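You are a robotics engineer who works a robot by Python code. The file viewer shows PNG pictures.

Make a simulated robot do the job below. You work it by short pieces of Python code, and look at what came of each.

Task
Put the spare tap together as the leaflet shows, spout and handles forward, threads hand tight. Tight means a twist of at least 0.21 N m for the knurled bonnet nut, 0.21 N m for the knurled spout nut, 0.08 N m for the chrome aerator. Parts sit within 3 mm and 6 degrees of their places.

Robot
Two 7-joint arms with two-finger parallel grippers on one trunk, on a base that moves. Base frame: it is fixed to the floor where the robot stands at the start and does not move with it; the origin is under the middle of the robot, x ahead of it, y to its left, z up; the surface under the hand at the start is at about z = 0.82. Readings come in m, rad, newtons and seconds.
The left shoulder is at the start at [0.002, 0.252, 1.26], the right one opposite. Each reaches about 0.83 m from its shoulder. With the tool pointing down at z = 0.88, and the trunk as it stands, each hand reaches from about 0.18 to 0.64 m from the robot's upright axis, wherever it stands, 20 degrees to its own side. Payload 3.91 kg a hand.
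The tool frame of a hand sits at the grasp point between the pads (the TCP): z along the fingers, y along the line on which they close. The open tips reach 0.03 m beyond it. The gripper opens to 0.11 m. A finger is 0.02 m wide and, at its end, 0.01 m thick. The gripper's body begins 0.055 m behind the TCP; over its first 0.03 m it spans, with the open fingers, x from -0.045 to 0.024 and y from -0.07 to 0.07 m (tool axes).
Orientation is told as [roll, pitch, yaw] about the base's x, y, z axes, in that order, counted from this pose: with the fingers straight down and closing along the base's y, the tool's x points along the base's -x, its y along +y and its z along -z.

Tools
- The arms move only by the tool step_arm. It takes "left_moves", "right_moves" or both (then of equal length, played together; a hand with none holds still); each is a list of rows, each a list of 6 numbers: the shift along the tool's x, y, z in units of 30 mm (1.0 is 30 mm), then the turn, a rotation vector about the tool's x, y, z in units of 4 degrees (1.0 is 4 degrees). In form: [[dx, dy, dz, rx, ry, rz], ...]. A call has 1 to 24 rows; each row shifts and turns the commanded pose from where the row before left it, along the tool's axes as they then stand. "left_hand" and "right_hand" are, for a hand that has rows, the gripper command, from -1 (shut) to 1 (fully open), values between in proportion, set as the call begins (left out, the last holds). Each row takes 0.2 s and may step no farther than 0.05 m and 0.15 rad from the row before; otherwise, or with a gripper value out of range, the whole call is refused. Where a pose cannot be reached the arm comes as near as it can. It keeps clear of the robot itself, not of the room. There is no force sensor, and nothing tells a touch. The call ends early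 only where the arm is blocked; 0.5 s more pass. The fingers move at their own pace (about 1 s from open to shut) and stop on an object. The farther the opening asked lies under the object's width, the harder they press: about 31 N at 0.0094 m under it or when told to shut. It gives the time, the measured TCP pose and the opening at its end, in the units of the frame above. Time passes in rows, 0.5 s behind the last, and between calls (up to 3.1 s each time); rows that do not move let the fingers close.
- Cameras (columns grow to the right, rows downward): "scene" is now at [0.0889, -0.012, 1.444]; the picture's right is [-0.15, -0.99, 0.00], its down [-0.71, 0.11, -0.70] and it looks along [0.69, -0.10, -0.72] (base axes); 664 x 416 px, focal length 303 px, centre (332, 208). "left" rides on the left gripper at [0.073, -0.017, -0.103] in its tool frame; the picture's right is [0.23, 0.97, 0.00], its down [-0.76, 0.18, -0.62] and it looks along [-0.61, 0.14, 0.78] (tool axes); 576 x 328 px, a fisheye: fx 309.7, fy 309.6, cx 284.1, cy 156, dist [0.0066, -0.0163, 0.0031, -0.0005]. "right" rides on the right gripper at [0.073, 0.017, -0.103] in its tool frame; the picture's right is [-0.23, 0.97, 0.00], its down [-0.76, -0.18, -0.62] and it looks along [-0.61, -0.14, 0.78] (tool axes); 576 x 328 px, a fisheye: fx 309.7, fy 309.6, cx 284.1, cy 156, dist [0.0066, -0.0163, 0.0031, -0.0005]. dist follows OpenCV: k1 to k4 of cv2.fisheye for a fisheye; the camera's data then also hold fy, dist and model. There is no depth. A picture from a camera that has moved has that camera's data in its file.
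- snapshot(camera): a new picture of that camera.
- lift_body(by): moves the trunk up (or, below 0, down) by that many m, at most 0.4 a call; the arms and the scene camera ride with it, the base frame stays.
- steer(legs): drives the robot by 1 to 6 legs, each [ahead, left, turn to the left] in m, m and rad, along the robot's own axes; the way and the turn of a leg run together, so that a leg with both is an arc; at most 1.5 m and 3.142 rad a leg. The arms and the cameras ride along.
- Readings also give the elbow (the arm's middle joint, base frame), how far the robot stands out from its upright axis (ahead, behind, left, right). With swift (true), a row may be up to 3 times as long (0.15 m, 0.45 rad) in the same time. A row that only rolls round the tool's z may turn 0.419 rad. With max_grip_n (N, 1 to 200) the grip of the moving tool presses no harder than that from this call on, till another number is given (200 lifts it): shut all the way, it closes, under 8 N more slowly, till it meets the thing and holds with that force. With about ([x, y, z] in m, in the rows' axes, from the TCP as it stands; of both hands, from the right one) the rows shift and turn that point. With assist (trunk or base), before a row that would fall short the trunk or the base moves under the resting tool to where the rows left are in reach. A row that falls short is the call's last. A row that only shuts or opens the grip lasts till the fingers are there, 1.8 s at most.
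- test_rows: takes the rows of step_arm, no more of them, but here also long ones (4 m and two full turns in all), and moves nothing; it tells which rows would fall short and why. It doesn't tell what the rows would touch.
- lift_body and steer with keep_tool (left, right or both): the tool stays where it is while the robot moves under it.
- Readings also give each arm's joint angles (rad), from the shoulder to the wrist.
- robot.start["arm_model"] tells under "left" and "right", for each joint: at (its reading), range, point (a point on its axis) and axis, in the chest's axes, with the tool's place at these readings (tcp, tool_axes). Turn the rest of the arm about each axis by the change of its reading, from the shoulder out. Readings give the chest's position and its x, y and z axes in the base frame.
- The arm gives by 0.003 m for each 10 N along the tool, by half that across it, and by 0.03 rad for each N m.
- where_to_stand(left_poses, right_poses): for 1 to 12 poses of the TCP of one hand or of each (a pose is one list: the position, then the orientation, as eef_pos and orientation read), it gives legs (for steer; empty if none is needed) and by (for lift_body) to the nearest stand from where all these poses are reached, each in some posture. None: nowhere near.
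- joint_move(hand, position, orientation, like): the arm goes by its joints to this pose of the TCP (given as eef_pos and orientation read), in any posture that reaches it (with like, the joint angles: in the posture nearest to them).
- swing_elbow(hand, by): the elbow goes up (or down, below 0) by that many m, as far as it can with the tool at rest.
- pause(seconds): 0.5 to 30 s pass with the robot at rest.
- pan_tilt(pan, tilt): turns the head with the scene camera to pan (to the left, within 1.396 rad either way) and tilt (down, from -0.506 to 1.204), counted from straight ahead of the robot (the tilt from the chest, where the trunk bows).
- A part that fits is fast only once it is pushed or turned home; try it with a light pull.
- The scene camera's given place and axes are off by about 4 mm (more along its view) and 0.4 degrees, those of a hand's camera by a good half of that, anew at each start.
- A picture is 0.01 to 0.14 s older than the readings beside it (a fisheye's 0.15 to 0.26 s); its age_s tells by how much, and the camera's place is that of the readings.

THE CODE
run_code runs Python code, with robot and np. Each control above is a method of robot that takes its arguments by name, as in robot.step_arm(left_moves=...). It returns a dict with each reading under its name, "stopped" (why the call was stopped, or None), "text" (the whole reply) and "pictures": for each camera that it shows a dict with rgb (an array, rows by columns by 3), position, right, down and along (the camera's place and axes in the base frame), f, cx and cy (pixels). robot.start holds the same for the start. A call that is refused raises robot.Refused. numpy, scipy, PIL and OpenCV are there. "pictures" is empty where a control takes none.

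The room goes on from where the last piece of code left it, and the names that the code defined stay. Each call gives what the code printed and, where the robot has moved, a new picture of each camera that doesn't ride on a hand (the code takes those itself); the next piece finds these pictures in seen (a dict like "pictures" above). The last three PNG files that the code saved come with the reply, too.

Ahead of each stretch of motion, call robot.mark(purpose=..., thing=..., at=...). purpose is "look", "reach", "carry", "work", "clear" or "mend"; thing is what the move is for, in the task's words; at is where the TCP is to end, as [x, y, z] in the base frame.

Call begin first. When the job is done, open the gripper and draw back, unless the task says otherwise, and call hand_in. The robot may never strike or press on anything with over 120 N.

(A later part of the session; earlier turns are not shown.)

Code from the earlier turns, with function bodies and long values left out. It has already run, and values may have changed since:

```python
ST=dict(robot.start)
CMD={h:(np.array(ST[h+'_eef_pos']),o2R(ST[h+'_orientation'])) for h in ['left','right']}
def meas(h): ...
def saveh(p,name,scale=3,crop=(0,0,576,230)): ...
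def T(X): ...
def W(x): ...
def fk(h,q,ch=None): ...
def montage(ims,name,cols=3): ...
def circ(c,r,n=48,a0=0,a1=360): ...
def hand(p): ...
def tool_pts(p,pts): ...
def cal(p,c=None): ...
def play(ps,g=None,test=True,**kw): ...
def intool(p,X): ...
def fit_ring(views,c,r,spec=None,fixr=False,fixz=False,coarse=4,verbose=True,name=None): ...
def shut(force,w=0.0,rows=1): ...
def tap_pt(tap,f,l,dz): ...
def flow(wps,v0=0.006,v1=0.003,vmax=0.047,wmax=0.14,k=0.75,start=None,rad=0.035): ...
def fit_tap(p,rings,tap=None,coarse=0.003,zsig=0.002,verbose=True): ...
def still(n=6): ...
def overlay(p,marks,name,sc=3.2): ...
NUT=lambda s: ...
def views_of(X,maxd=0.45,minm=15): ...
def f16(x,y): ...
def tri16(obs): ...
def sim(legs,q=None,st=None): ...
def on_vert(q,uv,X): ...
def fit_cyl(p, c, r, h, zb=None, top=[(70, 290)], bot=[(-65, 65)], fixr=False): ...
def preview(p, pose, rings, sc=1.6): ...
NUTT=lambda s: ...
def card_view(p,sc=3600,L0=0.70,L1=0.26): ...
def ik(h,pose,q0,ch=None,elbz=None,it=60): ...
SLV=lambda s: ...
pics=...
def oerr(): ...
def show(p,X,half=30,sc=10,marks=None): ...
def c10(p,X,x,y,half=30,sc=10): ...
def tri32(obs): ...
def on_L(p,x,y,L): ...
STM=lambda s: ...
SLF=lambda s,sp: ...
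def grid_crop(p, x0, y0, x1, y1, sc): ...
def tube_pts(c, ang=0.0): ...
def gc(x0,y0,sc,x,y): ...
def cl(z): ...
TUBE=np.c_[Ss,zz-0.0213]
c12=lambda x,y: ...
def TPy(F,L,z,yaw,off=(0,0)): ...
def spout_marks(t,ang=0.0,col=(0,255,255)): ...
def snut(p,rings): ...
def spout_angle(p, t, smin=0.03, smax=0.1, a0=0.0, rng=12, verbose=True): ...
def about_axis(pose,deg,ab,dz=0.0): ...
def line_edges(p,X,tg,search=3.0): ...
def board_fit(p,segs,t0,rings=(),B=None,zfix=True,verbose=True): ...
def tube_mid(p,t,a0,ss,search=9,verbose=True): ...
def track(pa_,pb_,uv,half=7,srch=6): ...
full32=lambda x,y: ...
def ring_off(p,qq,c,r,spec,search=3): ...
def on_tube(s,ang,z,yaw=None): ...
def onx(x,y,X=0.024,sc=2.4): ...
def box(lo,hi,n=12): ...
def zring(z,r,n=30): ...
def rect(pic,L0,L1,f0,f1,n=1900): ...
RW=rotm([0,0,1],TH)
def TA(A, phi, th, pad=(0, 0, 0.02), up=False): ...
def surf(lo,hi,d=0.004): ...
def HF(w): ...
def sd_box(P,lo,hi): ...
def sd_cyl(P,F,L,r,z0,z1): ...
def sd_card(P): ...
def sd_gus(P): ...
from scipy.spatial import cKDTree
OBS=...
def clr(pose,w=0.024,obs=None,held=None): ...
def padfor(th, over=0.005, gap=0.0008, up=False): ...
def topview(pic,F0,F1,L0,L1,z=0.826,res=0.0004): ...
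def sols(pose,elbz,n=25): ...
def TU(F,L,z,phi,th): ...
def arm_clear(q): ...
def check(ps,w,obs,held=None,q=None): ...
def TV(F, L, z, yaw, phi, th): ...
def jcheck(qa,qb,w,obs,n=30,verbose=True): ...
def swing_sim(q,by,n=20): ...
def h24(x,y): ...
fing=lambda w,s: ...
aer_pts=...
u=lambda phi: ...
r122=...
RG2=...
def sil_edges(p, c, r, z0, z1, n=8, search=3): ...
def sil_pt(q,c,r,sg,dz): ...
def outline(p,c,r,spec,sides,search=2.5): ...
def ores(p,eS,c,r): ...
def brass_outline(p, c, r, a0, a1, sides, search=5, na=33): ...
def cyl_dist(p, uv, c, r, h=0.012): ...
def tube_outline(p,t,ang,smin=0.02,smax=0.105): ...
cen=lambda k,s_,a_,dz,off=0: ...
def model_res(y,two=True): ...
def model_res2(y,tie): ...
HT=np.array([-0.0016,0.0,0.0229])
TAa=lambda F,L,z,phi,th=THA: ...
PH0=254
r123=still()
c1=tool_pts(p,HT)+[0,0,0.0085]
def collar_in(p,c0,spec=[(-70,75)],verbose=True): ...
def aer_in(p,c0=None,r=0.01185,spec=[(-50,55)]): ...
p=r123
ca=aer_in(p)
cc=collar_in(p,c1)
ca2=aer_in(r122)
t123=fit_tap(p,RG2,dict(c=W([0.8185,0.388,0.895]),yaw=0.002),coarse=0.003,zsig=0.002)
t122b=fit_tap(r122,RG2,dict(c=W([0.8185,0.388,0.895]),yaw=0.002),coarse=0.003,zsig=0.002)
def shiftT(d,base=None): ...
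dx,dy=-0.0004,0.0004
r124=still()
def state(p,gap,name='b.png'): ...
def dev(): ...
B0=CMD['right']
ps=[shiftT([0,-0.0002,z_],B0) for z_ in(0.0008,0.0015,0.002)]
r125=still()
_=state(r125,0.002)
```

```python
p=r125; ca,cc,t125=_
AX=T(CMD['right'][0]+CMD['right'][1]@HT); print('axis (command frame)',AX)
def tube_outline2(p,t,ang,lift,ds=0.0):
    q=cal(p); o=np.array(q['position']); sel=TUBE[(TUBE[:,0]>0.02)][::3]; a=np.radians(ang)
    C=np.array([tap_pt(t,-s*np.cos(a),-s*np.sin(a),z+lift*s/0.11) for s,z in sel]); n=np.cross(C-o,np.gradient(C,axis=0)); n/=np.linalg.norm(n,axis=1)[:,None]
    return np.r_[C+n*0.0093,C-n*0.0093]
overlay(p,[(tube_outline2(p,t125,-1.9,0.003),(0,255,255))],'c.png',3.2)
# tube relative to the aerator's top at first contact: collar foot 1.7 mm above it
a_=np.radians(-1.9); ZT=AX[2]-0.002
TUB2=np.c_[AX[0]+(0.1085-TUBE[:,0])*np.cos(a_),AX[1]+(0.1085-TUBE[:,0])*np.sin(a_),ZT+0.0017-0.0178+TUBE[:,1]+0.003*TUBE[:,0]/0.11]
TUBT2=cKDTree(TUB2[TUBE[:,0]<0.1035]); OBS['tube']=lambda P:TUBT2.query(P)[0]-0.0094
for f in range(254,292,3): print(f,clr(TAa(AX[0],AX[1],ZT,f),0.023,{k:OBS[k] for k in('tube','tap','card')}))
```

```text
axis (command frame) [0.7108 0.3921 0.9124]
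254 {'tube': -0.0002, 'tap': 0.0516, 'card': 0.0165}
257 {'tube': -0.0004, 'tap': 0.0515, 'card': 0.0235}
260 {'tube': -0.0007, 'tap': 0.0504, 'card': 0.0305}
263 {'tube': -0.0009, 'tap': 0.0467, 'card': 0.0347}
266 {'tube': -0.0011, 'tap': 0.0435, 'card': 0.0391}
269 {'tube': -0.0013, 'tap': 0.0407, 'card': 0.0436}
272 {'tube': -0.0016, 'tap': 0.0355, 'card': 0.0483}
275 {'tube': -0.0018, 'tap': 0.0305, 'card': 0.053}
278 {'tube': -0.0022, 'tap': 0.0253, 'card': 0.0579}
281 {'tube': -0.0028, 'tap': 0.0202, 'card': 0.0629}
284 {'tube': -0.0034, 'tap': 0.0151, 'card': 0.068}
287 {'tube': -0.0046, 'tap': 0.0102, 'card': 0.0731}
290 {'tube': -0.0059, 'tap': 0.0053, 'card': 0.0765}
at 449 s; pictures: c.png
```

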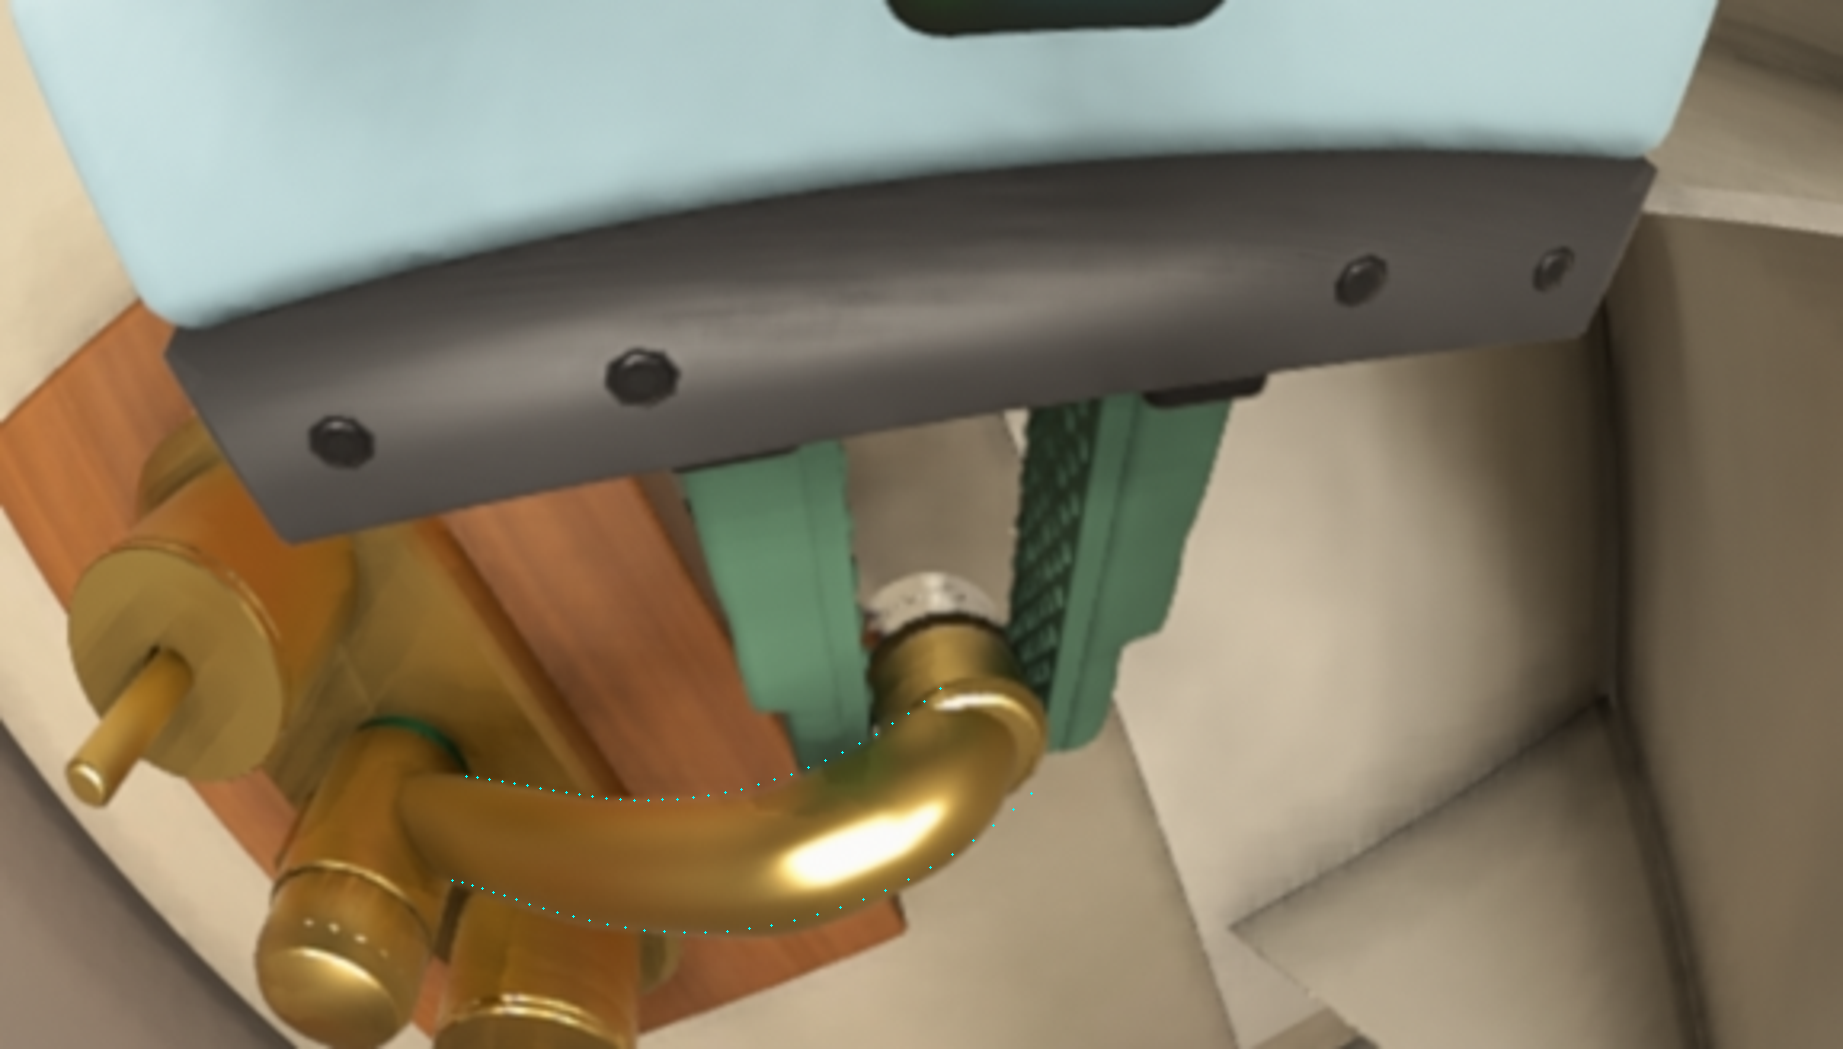

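```python
robot.mark(purpose='work',thing='chrome aerator',at=[float(x) for x in CMD['right'][0]])
B0=CMD['right']; ps=[shiftT([0,0,-z_],B0) for z_ in(0.0015,0.0026,0.003)]
r=play(ps); print(dev()); r126=still(); pics['r126']=r126; print(oerr(),dev(),ST['right_width'])
_=state(r126,0.002)
```

```text
t 449.4 T [0.7054 0.373  0.9226] w 0.023 q [-0.26  1.18 -0.16  1.95  0.39 -0.16 -2.49] elbT [ 0.581 -0.065  1.128]
[-0.1 -0.3  2.2]
(array([ 0.0008, -0.0016,  0.0006]), array([ 0.0011, -0.0009,  0.001 ]), array([ 0.0001, -0.0001,  0.0014]), array([-0.0006, -0.0004,  0.0026])) [-0.3 -0.3  2. ] 0.023
aerator in tool [-0.0016  0.0001  0.0229] collar-aerator [-0.23 -0.22  2.  ] aerator in tap frame [-0.1088  0.0036  0.0158] tap [0.8194 0.3892 0.8948]
at 450 s; pictures: scene, b.png
```

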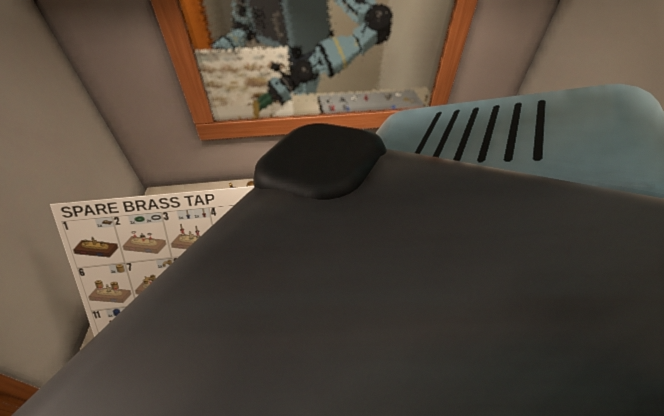

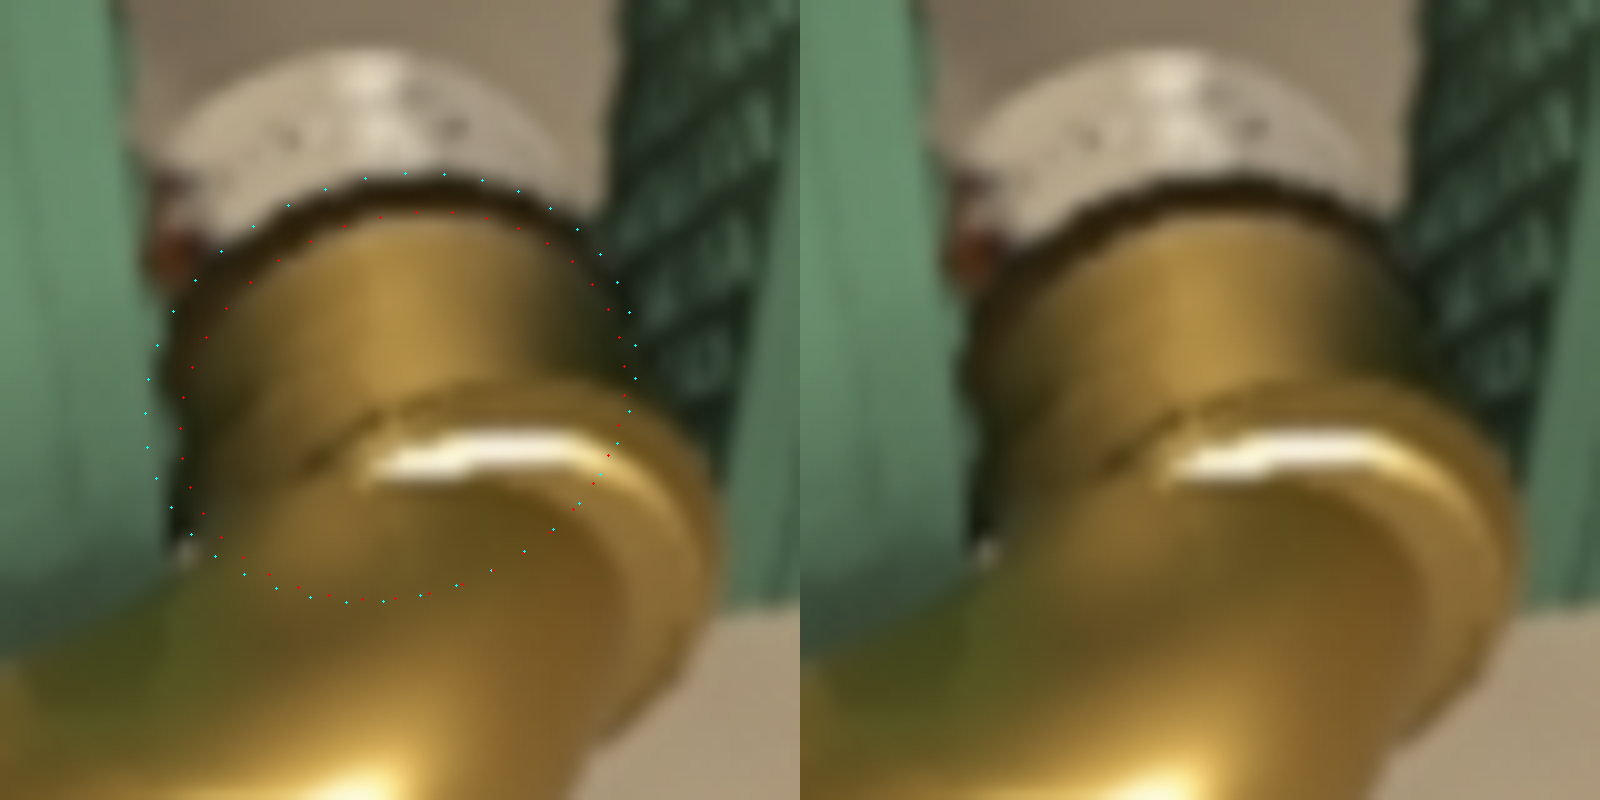

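```python
B0=CMD['right']; ps=[B0]+[shiftT([0,0,-z_],B0) for z_ in(0.001,0.002,0.003)]
r=play(ps,max_grip_n=2.0); print(dev()); r127=still(); pics['r127']=r127; print(oerr(),dev(),ST['right_width'])
p=r127; montage([show(r126,tool_pts(r126,HT),40,10),show(p,tool_pts(p,HT),40,10)],'b.png')
```

```text
t 451.3 T [0.7043 0.3734 0.9198] w 0.0237 q [-0.25  1.17 -0.18  1.94  0.38 -0.16 -2.49] elbT [ 0.583 -0.065  1.126]
[-1.1  0.3  2. ]
(array([ 0.0012, -0.0016,  0.0024]), array([-0.0002, -0.0016,  0.0014]), array([-0.0011,  0.0001,  0.0014]), array([-0.0008,  0.0003,  0.0028])) [-0.9  0.2  2.1] 0.0237
at 452 s; pictures: scene, b.png
```

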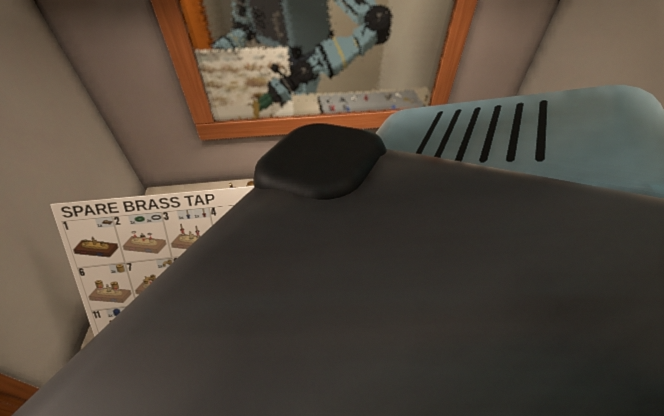

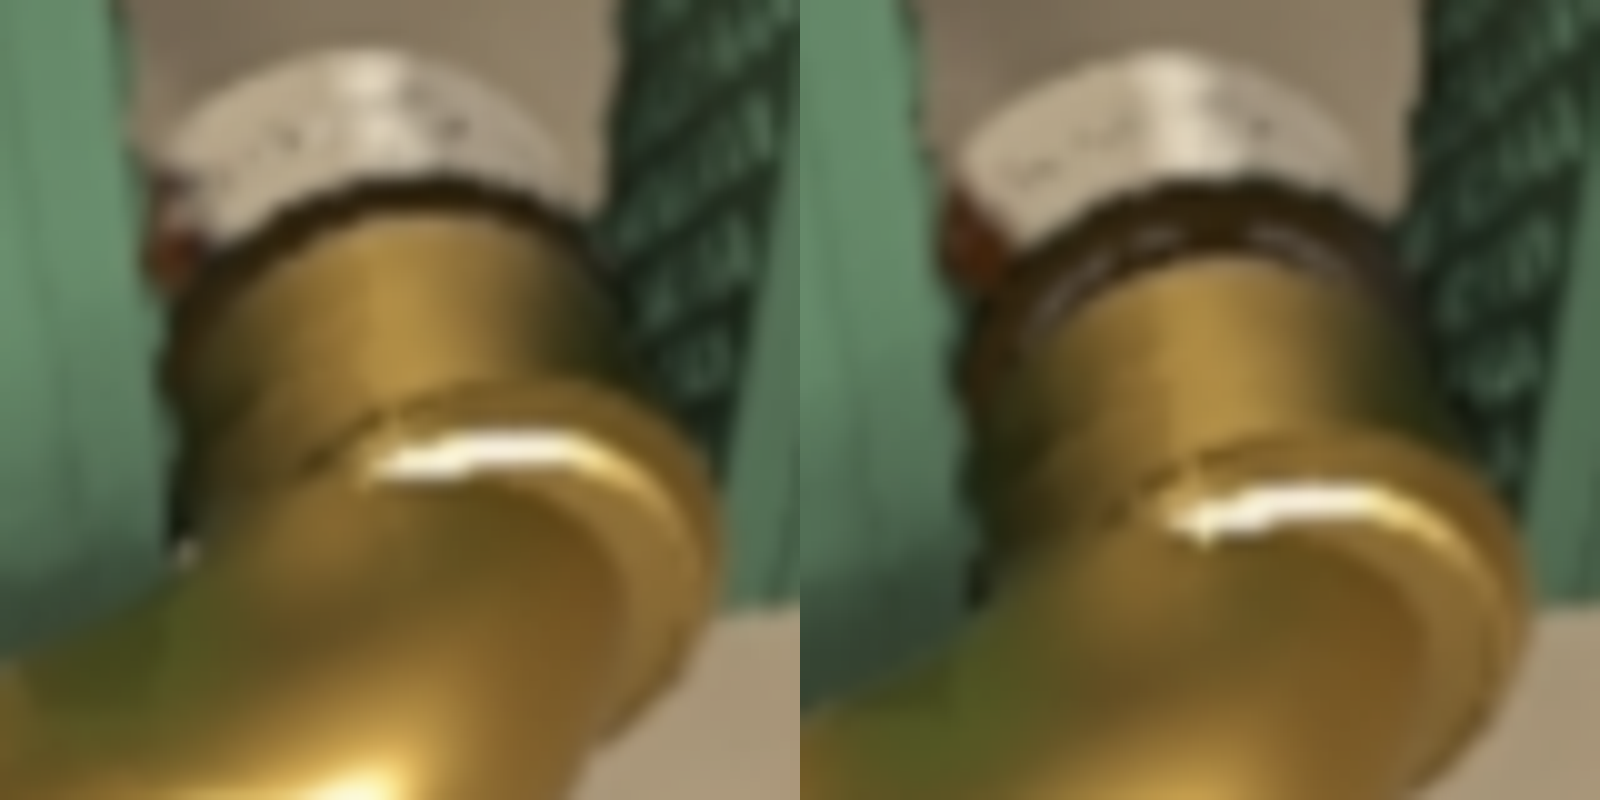

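```python
def rng_for(th,pad,zb):
    ok=[]; why=None
    for phi in range(246,310,1):
        c=clr(TA([AX[0],AX[1],zb],phi,th,pad,True),0.023,{k:OBS[k] for k in('tube','tap','card','gusset')})
        g=c['card']>0.012 and c['gusset']>0.010 and c['tube']>0.0007 and c['tap']>0.004
        if g: ok.append(phi)
        elif ok and why is None: why={k:c[k] for k in('tube','tap')}
    return (ok[0],ok[-1],ok[-1]-ok[0]) if ok else None,why
for th,over,gap in((63,0.002,-0.004),(63,0.001,-0.007),(70,0.001,0.0003),(73,0.002,0.0003),(76,0.002,0.0003),(76,0.004,0.0003),(80,0.004,0.0003),(84,0.004,0.0003)):
    print(th,over,gap,rng_for(th,padfor(th,over,gap,up=True),ZT-0.0125),rng_for(th,padfor(th,over,gap,up=True),ZT-0.0125+0.0017))
```

```text
63 0.002 -0.004 ((252, 283, 31), {'tube': 0.0007, 'tap': 0.0147}) ((252, 280, 28), {'tube': 0.0006, 'tap': 0.0198})
63 0.001 -0.007 ((251, 290, 39), {'tube': 0.0015, 'tap': 0.0037}) ((251, 288, 37), {'tube': 0.0007, 'tap': 0.0068})
70 0.001 0.0003 ((251, 285, 34), {'tube': 0.0007, 'tap': 0.0115}) ((251, 270, 19), {'tube': 0.0007, 'tap': 0.0297})
73 0.002 0.0003 ((252, 289, 37), {'tube': 0.0007, 'tap': 0.0053}) ((251, 278, 27), {'tube': 0.0007, 'tap': 0.0207})
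76 0.002 0.0003 ((252, 290, 38), {'tube': 0.0017, 'tap': 0.0037}) ((252, 286, 34), {'tube': 0.0007, 'tap': 0.0098})
76 0.004 0.0003 ((253, 290, 37), {'tube': 0.0006, 'tap': 0.0037}) ((253, 281, 28), {'tube': 0.0007, 'tap': 0.0155})
80 0.004 0.0003 ((253, 290, 37), {'tube': 0.0027, 'tap': 0.0037}) ((253, 290, 37), {'tube': 0.0011, 'tap': 0.0037})
84 0.004 0.0003 ((253, 278, 25), {'tube': 0.004, 'tap': 0.0039}) ((253, 280, 27), {'tube': 0.0024, 'tap': 0.0037})
at 452 s; pictures: none, as the robot has not moved
```

```python
v=views_of(W([0.70,0.08,0.826])); print(v)
ks=[k for d,k,u_,vv in v if int(k[1:])>=86][:3]+[k for d,k,u_,vv in v if int(k[1:])<86][:3]; print(ks)
montage([topview(pics[k],0.48,0.86,-0.10,0.20,res=0.0005) for k in ks],'c.png',3)
```

```text
[(0.145, 'r87', 313, 64), (0.181, 'r86', 316, 38), (0.222, 'r52', 126, 138), (0.236, 'r31', 360, 193), (0.252, 'r30', 355, 171), (0.252, 'r38', 280, 186), (0.324, 'r10', 505, 52), (0.331, 'r3', 281, 130), (0.362, 'r4', 471, 82), (0.362, 'r5', 469, 82), (0.374, 'r78', 21, 118), (0.377, 'r37', 17, 16), (0.387, 'r77', 30, 107), (0.422, 'r117', 19, 142)]
['r87', 'r86', 'r117', 'r52', 'r31', 'r30']
at 452 s; pictures: c.png
```

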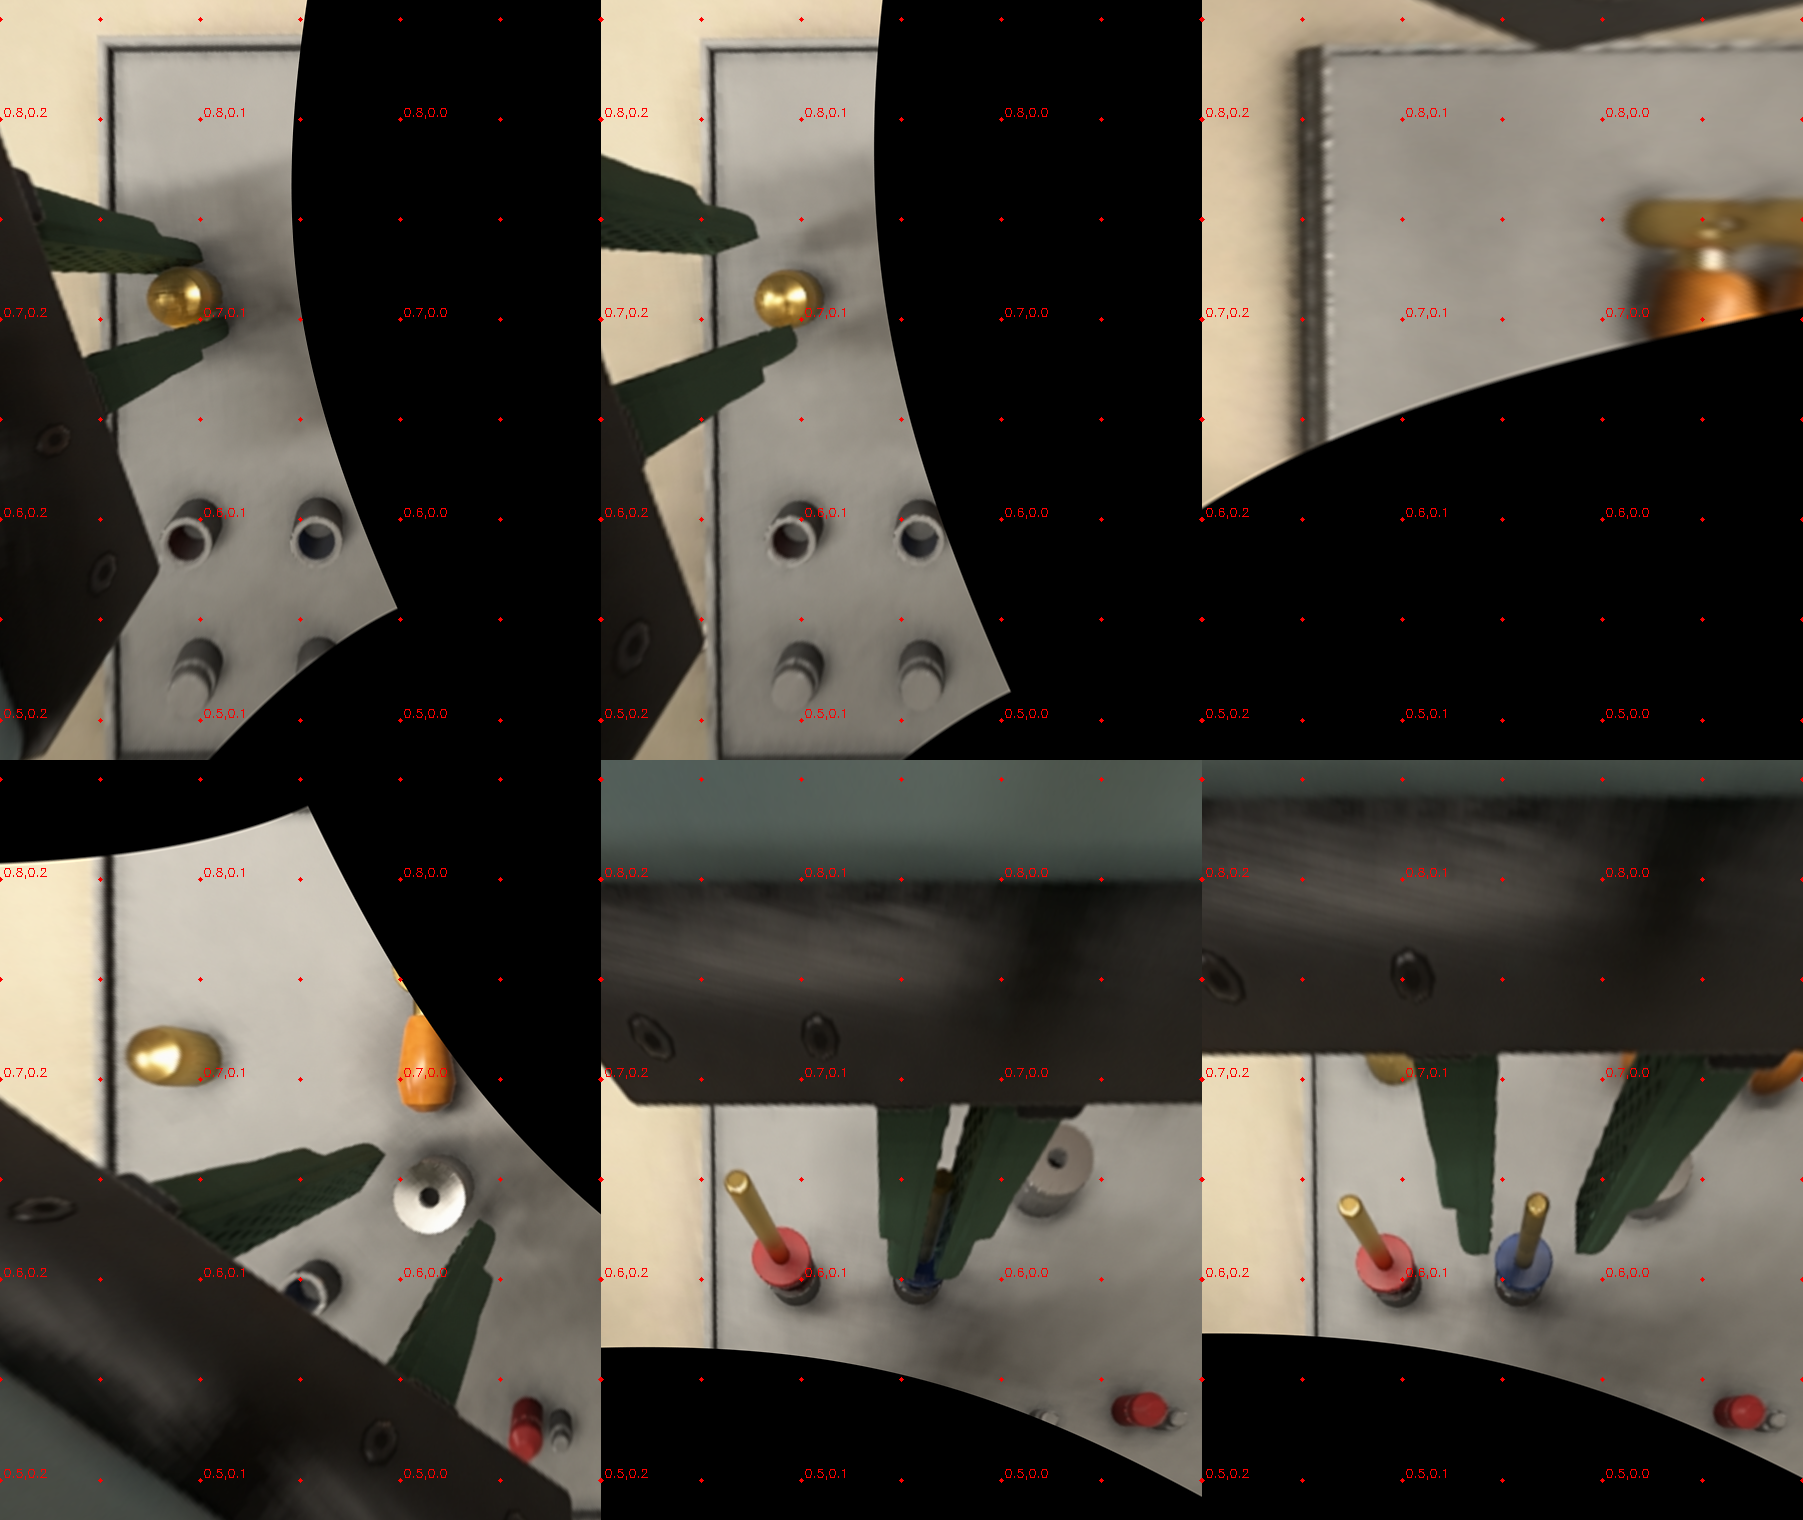

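```python
BP=np.array([0.766,0.296]); TH2=77; PAD2=padfor(TH2,0.003,0.0003,up=True); print(PAD2)
a_now=T(CMD['right'][0]+CMD['right'][1]@HT); print(a_now)
OB3={k:OBS[k] for k in('card','gusset','tube','tap','table')}
q0=np.array(ST['right_joint angles'])
for PHB in (256,264,272):
    print('=== phi',PHB)
    psA=flow([TAa(a_now[0],a_now[1],a_now[2]-0.008,PH0),TAa(*(a_now[:2]+0.035*u(265)),a_now[2]-0.012,PH0+1),TAa(*BP,0.882,PHB),TAa(*BP,0.8635,PHB)],v0=0.004,v1=0.003,rad=0.012)
    oA=check(psA,0.0237,OB3,held=aer_pts,q=q0)
    G2=TA([*BP,0.851],PHB,TH2,PAD2,True); psB=flow([G2],start=psA[-1],v0=0.02,v1=0.01,wmax=0.08); oB=check(psB,0.030,OB3,q=oA[-1][0]); print('wrist z',fk('right',oB[-1][0])[2][5][2].round(3))
    TB=lambda F,L,z,phi:TA([F,L,z],phi,TH2,PAD2,True)
    psC=flow([TB(*BP,0.875,PHB),TB(*(AX[:2]+0.04*u(270)),0.887,256),TB(AX[0],AX[1],0.888,254)],start=G2,v0=0.004,v1=0.003,rad=0.015); oC=check(psC,0.023,OB3,q=oB[-1][0])
    oD=check([TB(AX[0],AX[1],0.898,f) for f in np.arange(254,291,4)],0.023,OB3,q=oC[-1][0])
```

```text
[-0.011   0.      0.0271]
[0.7108 0.3921 0.9064]
=== phi 256
end q [-0.47  1.28 -0.12  1.64  0.37  0.29 -2.44] elb [ 0.588 -0.08   1.163] min clear 0.072 at row 0 max j2 1.3 min margin [0.57 1.27 2.37 0.59 2.47 1.72 0.5 ] err 0.0
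{'card': (0.0193, 0), 'gusset': (0.015, 0), 'tube': (0.0068, 0), 'tap': (-0.0, 7), 'table': (0.025, 7)}
arm: card 0.012 lowest 0.933 wall 0.23 max dq [0.13 0.06 0.09 0.1  0.02 0.15 0.03]
end q [-0.39  1.08 -0.12  1.49  0.32  0.55 -2.53] elb [ 0.555 -0.082  1.108] min clear 0.198 at row 0 max j2 1.25 min margin [0.69 1.32 2.44 0.89 2.5  1.46 0.47] err 0.0
{'card': (0.1127, 0), 'gusset': (0.0906, 3), 'tube': (0.0816, 0), 'tap': (0.0003, 4), 'table': (0.0103, 4)}
arm: card 0.138 lowest 0.881 wall 0.236 max dq [0.03 0.06 0.   0.05 0.02 0.08 0.03]
wrist z 0.911
end q [-0.29  0.95 -0.11  1.8   0.33  0.13 -2.65] elb [ 0.537 -0.068  1.069] min clear 0.1 at row 7 max j2 1.1 min margin [0.67 1.35 2.46 0.71 2.51 1.47 0.35] err 0.0
{'card': (0.0379, 7), 'gusset': (0.0118, 7), 'tube': (0.0129, 7), 'tap': (0.0043, 0), 'table': (0.0143, 0)}
arm: card 0.041 lowest 0.885 wall 0.225 max dq [0.08 0.06 0.05 0.12 0.02 0.13 0.05]
end q [ 0.33  1.2  -0.76  1.35 -0.12  0.9  -2.12] elb [ 0.622 -0.005  1.13 ] min clear 0.097 at row 0 max j2 1.24 min margin [0.85 1.32 1.81 0.68 2.52 1.11 0.36] err 0.0
{'card': (0.0329, 0), 'gusset': (0.0135, 0), 'tube': (0.0019, 9), 'tap': (0.0053, 9), 'table': (0.0573, 0)}
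arm: card 0.037 lowest 0.912 wall 0.244 max dq [0.09 0.09 0.1  0.07 0.08 0.09 0.07]
=== phi 264
end q [-0.3   1.35 -0.33  1.54  0.25  0.46 -2.33] elb [ 0.605 -0.064  1.176] min clear 0.072 at row 0 max j2 1.39 min margin [0.65 1.17 2.23 0.59 2.47 1.55 0.5 ] err 0.0
{'card': (0.0194, 0), 'gusset': (0.015, 0), 'tube': (0.0068, 0), 'tap': (-0.0004, 7), 'table': (0.025, 7)}
arm: card 0.012 lowest 0.935 wall 0.236 max dq [0.12 0.12 0.1  0.14 0.07 0.22 0.06]
end q [-0.26  1.16 -0.29  1.37  0.24  0.71 -2.44] elb [ 0.577 -0.067  1.119] min clear 0.215 at row 0 max j2 1.32 min margin [0.85 1.24 2.25 0.99 2.61 1.3  0.56] err 0.0
{'card': (0.1246, 0), 'gusset': (0.0911, 3), 'tube': (0.0788, 0), 'tap': (-0.0003, 0), 'table': (0.0103, 4)}
arm: card 0.148 lowest 0.883 wall 0.254 max dq [0.02 0.06 0.02 0.05 0.01 0.08 0.04]
wrist z 0.911
end q [-0.28  0.95 -0.11  1.8   0.35  0.13 -2.67] elb [ 0.537 -0.068  1.07 ] min clear 0.1 at row 7 max j2 1.19 min margin [0.71 1.35 2.29 0.71 2.49 1.3  0.33] err 0.0
{'card': (0.0379, 7), 'gusset': (0.0118, 7), 'tube': (0.0129, 7), 'tap': (0.0042, 0), 'table': (0.0144, 0)}
arm: card 0.041 lowest 0.887 wall 0.23 max dq [0.08 0.1  0.09 0.17 0.05 0.21 0.1 ]
end q [ 0.34  1.2  -0.77  1.35 -0.12  0.9  -2.12] elb [ 0.623 -0.004  1.131] min clear 0.097 at row 0 max j2 1.25 min margin [0.85 1.32 1.79 0.68 2.49 1.11 0.33] err 0.0
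{'card': (0.0329, 0), 'gusset': (0.0135, 0), 'tube': (0.0019, 9), 'tap': (0.0053, 9), 'table': (0.0573, 0)}
arm: card 0.037 lowest 0.912 wall 0.244 max dq [0.09 0.09 0.1  0.07 0.08 0.09 0.08]
=== phi 272
end q [-0.11  1.35 -0.5   1.43  0.06  0.62 -2.2 ] elb [ 0.612 -0.052  1.172] min clear 0.072 at row 0 max j2 1.42 min margin [0.72 1.14 2.07 0.59 2.48 1.39 0.5 ] err 0.0
{'card': (0.0194, 0), 'gusset': (0.015, 0), 'tube': (0.0069, 0), 'tap': (-0.0022, 7), 'table': (0.025, 7)}
arm: card 0.012 lowest 0.934 wall 0.236 max dq [0.19 0.17 0.22 0.18 0.16 0.3  0.15]
end q [-0.1   1.17 -0.43  1.24  0.11  0.88 -2.33] elb [ 0.59  -0.049  1.118] min clear 0.226 at row 0 max j2 1.33 min margin [1.03 1.24 2.09 1.11 2.76 1.13 0.67] err 0.0
{'card': (0.1343, 0), 'gusset': (0.0922, 3), 'tube': (0.0757, 0), 'tap': (-0.0021, 0), 'table': (0.0103, 4)}
arm: card 0.156 lowest 0.883 wall 0.269 max dq [0.01 0.06 0.03 0.06 0.02 0.08 0.05]
wrist z 0.911
end q [-0.28  0.95 -0.11  1.8   0.37  0.13 -2.69] elb [ 0.538 -0.068  1.07 ] min clear 0.1 at row 7 max j2 1.24 min margin [0.74 1.33 2.15 0.71 2.48 1.13 0.32] err 0.0
{'card': (0.0379, 7), 'gusset': (0.0118, 7), 'tube': (0.0129, 7), 'tap': (0.0017, 0), 'table': (0.0145, 0)}
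arm: card 0.041 lowest 0.887 wall 0.233 max dq [0.14 0.14 0.17 0.22 0.12 0.26 0.16]
end q [ 0.35  1.2  -0.78  1.35 -0.11  0.9  -2.13] elb [ 0.623 -0.004  1.131] min clear 0.097 at row 0 max j2 1.25 min margin [0.85 1.32 1.79 0.68 2.48 1.11 0.32] err 0.0
{'card': (0.0329, 0), 'gusset': (0.0135, 0), 'tube': (0.0019, 9), 'tap': (0.0053, 9), 'table': (0.0573, 0)}
arm: card 0.037 lowest 0.912 wall 0.244 max dq [0.09 0.09 0.11 0.07 0.09 0.09 0.08]
at 452 s; pictures: none, as the robot has not moved
```

```python
BP=np.array([0.7655,0.2945]); PHB=257
def sd_deck(P):
    d=np.c_[np.hypot(P[:,0]-0.8185,np.maximum(np.abs(P[:,1]-0.388)-0.051,0))-0.035,P[:,2]-0.871]; return np.linalg.norm(np.maximum(d,0),axis=1)+np.minimum(d.max(1),0)
OBS['tap']=lambda P:np.min([sd_cyl(P,0.8185,0.388,0.0147,0.85,0.934)]+[sd_cyl(P,0.8185,L,r,0.85,z) for L in(0.337,0.439) for r,z in((0.0212,0.9095),(0.004,0.9385))]+[sd_deck(P)],0)
OBS['board']=lambda P:sd_box(P,[0.749,0.279,0.8],[0.888,0.496,0.851])
OB3={k:OBS[k] for k in('card','gusset','tube','tap','board','table')}
psA=flow([TAa(a_now[0],a_now[1],a_now[2]-0.009,PH0),TAa(*(a_now[:2]+0.035*u(268)),a_now[2]-0.012,PH0+1),TAa(*BP,0.884,PHB),TAa(*BP,0.8645,PHB)],v0=0.004,v1=0.003,rad=0.012)
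psA+=[TAa(*BP,0.8625,PHB),TAa(*BP,0.8615,PHB)]
oA=check(psA,0.0237,OB3,held=aer_pts)
robot.mark(purpose='mend',thing='chrome aerator',at=[float(x) for x in psA[-1][0]])
r=play(psA,max_grip_n=3.0); r128=still(); pics['r128']=r128; print(oerr(),dev(),ST['right_width'])
p=r128; ca=aer_in(p); print('aerator in tool',intool(p,ca),T(ca)); saveh(p,'a.png',2.4,(0,0,576,260))
```

```text
end q [-0.46  1.29 -0.14  1.62  0.36  0.31 -2.43] elb [ 0.59  -0.078  1.164] min clear 0.072 at row 0 max j2 1.31 min margin [0.56 1.25 2.37 0.59 2.46 1.69 0.5 ] err 0.0
{'card': (0.0192, 0), 'gusset': (0.0149, 0), 'tube': (0.0067, 0), 'tap': (0.0114, 7), 'board': (-0.002, 9), 'table': (0.023, 9)}
arm: card 0.012 lowest 0.931 wall 0.231 max dq [0.14 0.07 0.09 0.1  0.02 0.16 0.03]
t 453.9 T [0.7616 0.2765 0.877 ] w 0.0236 q [-0.45  1.3  -0.17  1.62  0.41  0.32 -2.47] elbT [ 0.593 -0.077  1.17 ]
(array([0.0004, 0.0104, 0.0003]), array([-0.0005,  0.0086,  0.0002]), array([0.0005, 0.0012, 0.0037]), array([0.0005, 0.0004, 0.004 ])) [0.5 0.8 3.8] 0.0236
aerator in tool [-0.0013 -0.0009  0.0235] [0.7662 0.2967 0.8655]
at 454 s; pictures: scene, a.png
```

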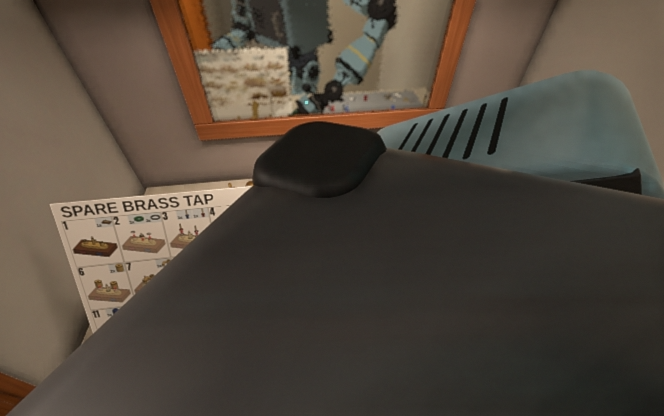

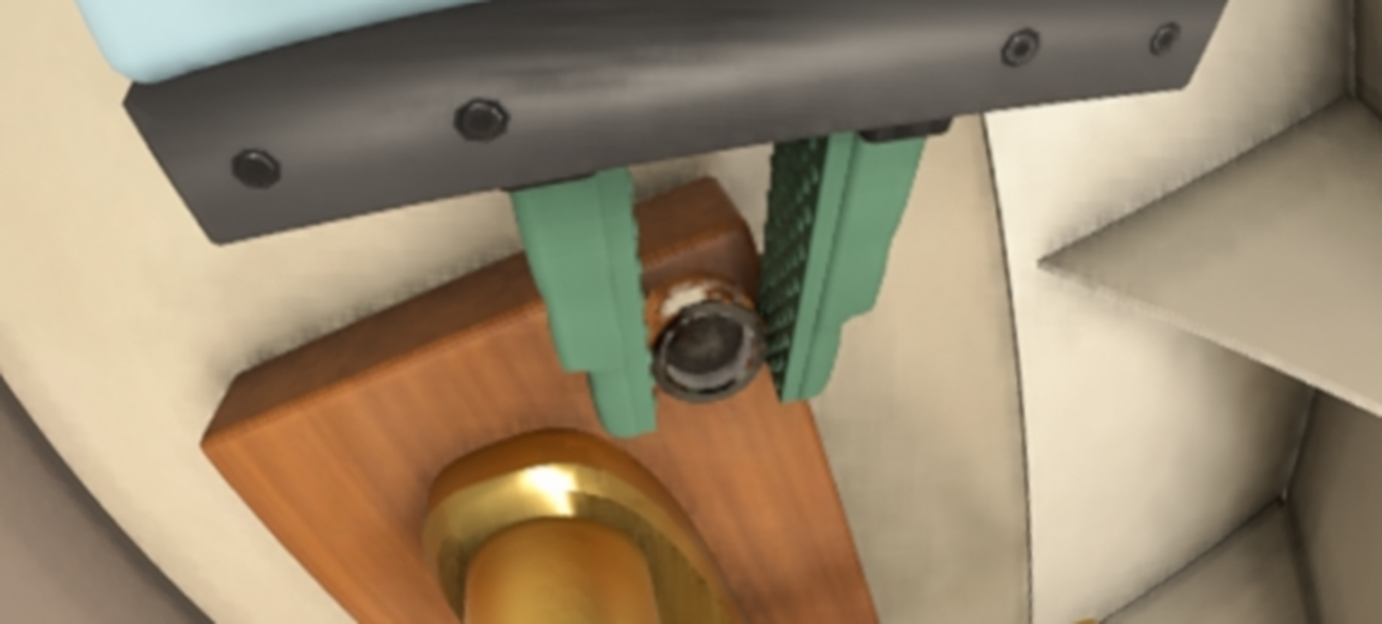

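```python
BP=np.array([0.7657,0.2959]); TB=lambda F,L,z,phi,th=None:TA([F,L,z],phi,th or TH2,padfor(th or TH2,0.003,0.0003,up=True),True)
ps=[shiftT([0,0,0.001])]+[TB(*BP,z_,PHB,th) for th,z_ in((64.5,0.8535),(68,0.8545),(72,0.8545),(75.5,0.854),(77,0.853),(77,0.852))]
check(ps,0.030,OB3)
r=play(ps,0.030); r129=still(); pics['r129']=r129; print(oerr(),dev(),ST['right_width'])
p=r129; ca,ra=fit_ring([p],W([0.7662,0.2967,0.8655]),0.01185,None,fixz=True,coarse=3); print('top in tool',intool(p,ca),'bottom',intool(p,ca-[0,0,0.0125]),'want',PAD2)
montage([show(p,ca,55,8,[(circ(ca,ra,40),(0,255,255)),(circ(ca-[0,0,0.0125],ra,40),(255,0,0)),(fing(ST['right_width'],1),(255,255,0)),(fing(ST['right_width'],-1),(255,255,0))]),show(p,ca,55,8)],'b.png')
```

```text
end q [-0.37  1.11 -0.18  1.47  0.35  0.57 -2.55] elb [ 0.561 -0.08   1.114] min clear 0.197 at row 0 max j2 1.3 min margin [0.71 1.26 2.39 0.89 2.46 1.44 0.45] err 0.0
{'card': (0.1126, 0), 'gusset': (0.0908, 6), 'tube': (0.0807, 1), 'tap': (0.0089, 1), 'board': (0.0008, 0), 'table': (0.0113, 6)}
arm: card 0.137 lowest 0.883 wall 0.238 max dq [0.03 0.05 0.01 0.04 0.01 0.07 0.03]
t 456.1 T [0.7595 0.2718 0.8709] w 0.0297 q [-0.38  1.11 -0.16  1.48  0.35  0.57 -2.54] elbT [ 0.558 -0.08   1.114]
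(array([ 0.0022,  0.0071, -0.0009]), array([0.0013, 0.0075, 0.0014]), array([-0.0008, -0.0008,  0.0021]), array([-0.0004,  0.    ,  0.0027])) [-0.6 -0.4  2.4] 0.0297
ring T [0.7666 0.2966 0.8655] r 0.01207 rms [(0.27, 53)]
top in tool [0.0008 0.0003 0.026 ] bottom [-0.0114  0.0003  0.0287] want [-0.011   0.      0.0271]
at 457 s; pictures: scene, b.png
```

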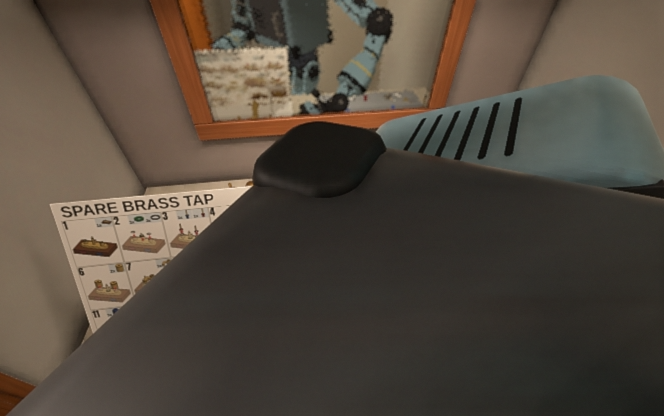

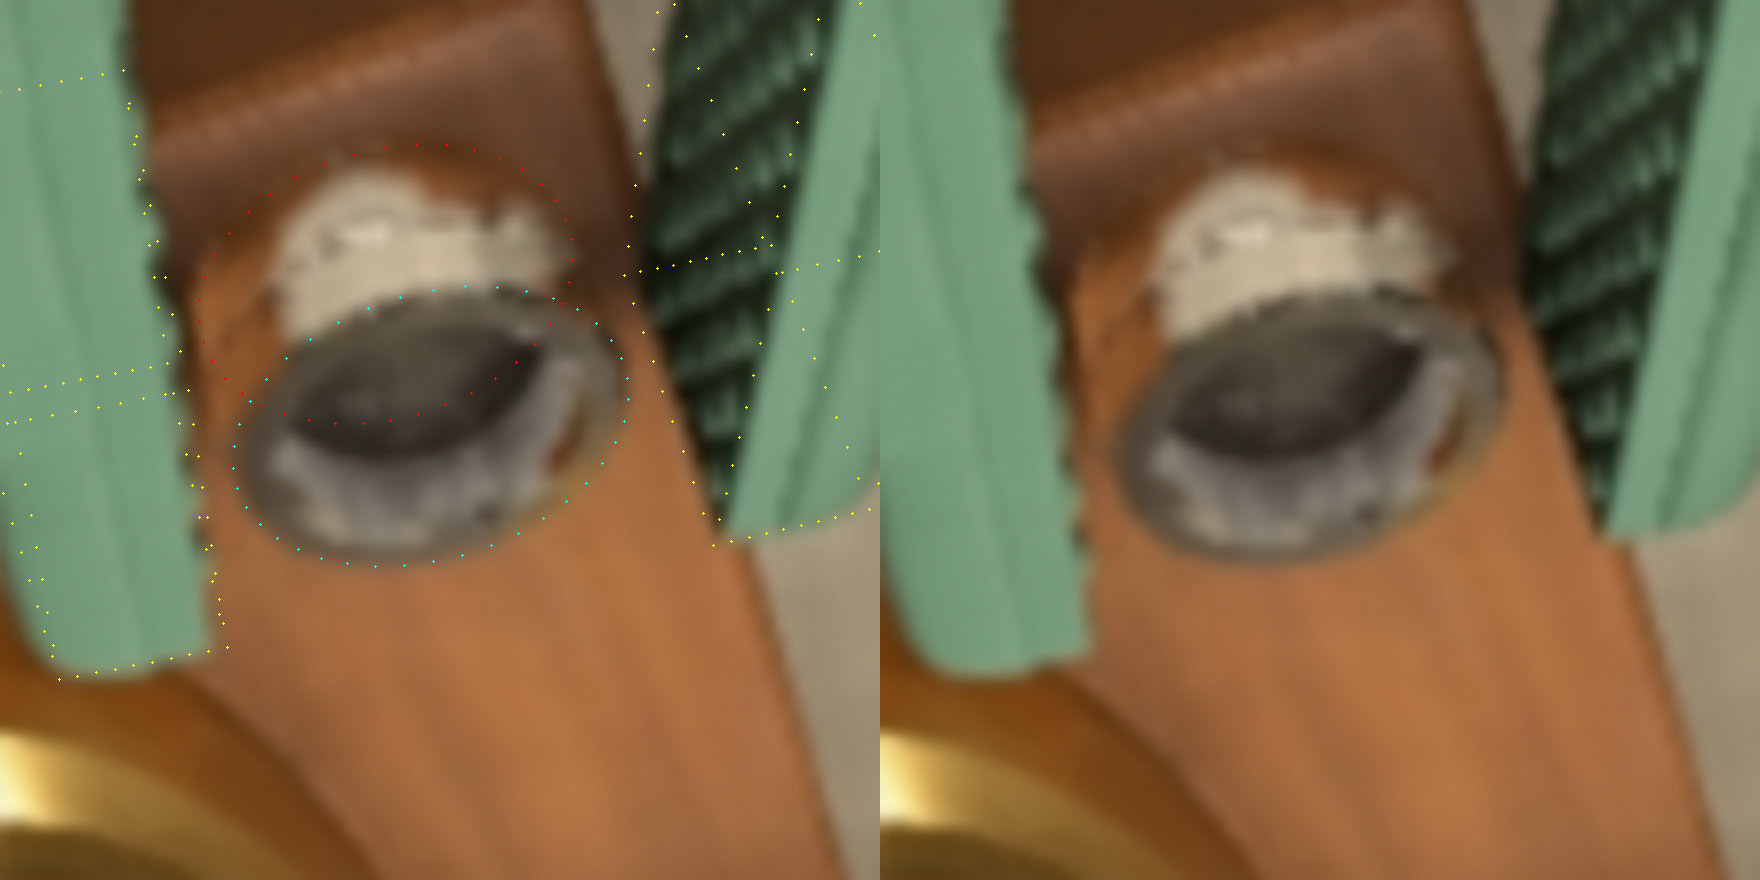

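```python
inn=-np.r_[u(PHB),0]
ps=[shiftT(inn*0.001+[0,0,-0.0007]),shiftT(inn*0.0018+[0,0,-0.0013])]
r=play(ps); print(dev())
r=shut(15.0); r130=still(); pics['r130']=r130; print(oerr(),dev(),ST['right_width'])
p=r130; ca,ra=fit_ring([p],W([0.7666,0.2966,0.8655]),0.01207,[(-60,60),(120,240)],fixz=True,fixr=True,coarse=3); print('top in tool',intool(p,ca),'bottom',intool(p,ca-[0,0,0.0125]),'want',PAD2,'hand',T(hand(p)[0]))
montage([show(p,ca,55,8,[(circ(ca,ra,40),(0,255,255)),(circ(ca-[0,0,0.0125],ra,40),(255,0,0))]),show(p,ca,55,8)],'b.png')
```

```text
t 457.2 T [0.7591 0.2747 0.8711] w 0.0296 q [-0.37  1.11 -0.17  1.48  0.34  0.57 -2.54] elbT [ 0.56  -0.08   1.111]
[-1.1  0.2  3.9]
t 458.4 T [0.759  0.2746 0.8711] w 0.0232 q [-0.36  1.11 -0.17  1.47  0.34  0.58 -2.54] elbT [ 0.561 -0.081  1.112]
(array([ 0.0042,  0.0081, -0.0012]), array([ 0.0065,  0.0096, -0.0019]), array([-0.0017,  0.0004,  0.0036]), array([-0.0014, -0.0001,  0.0038])) [-1.5  0.1  3.7] 0.0232
ring T [0.7657 0.2997 0.8655] r 0.01207 rms [(0.49, 35)]
top in tool [-0.0001 -0.0004  0.0252] bottom [-0.0123 -0.0004  0.0279] want [-0.011   0.      0.0271] hand [0.7606 0.2756 0.871 ]
at 459 s; pictures: scene, b.png
```

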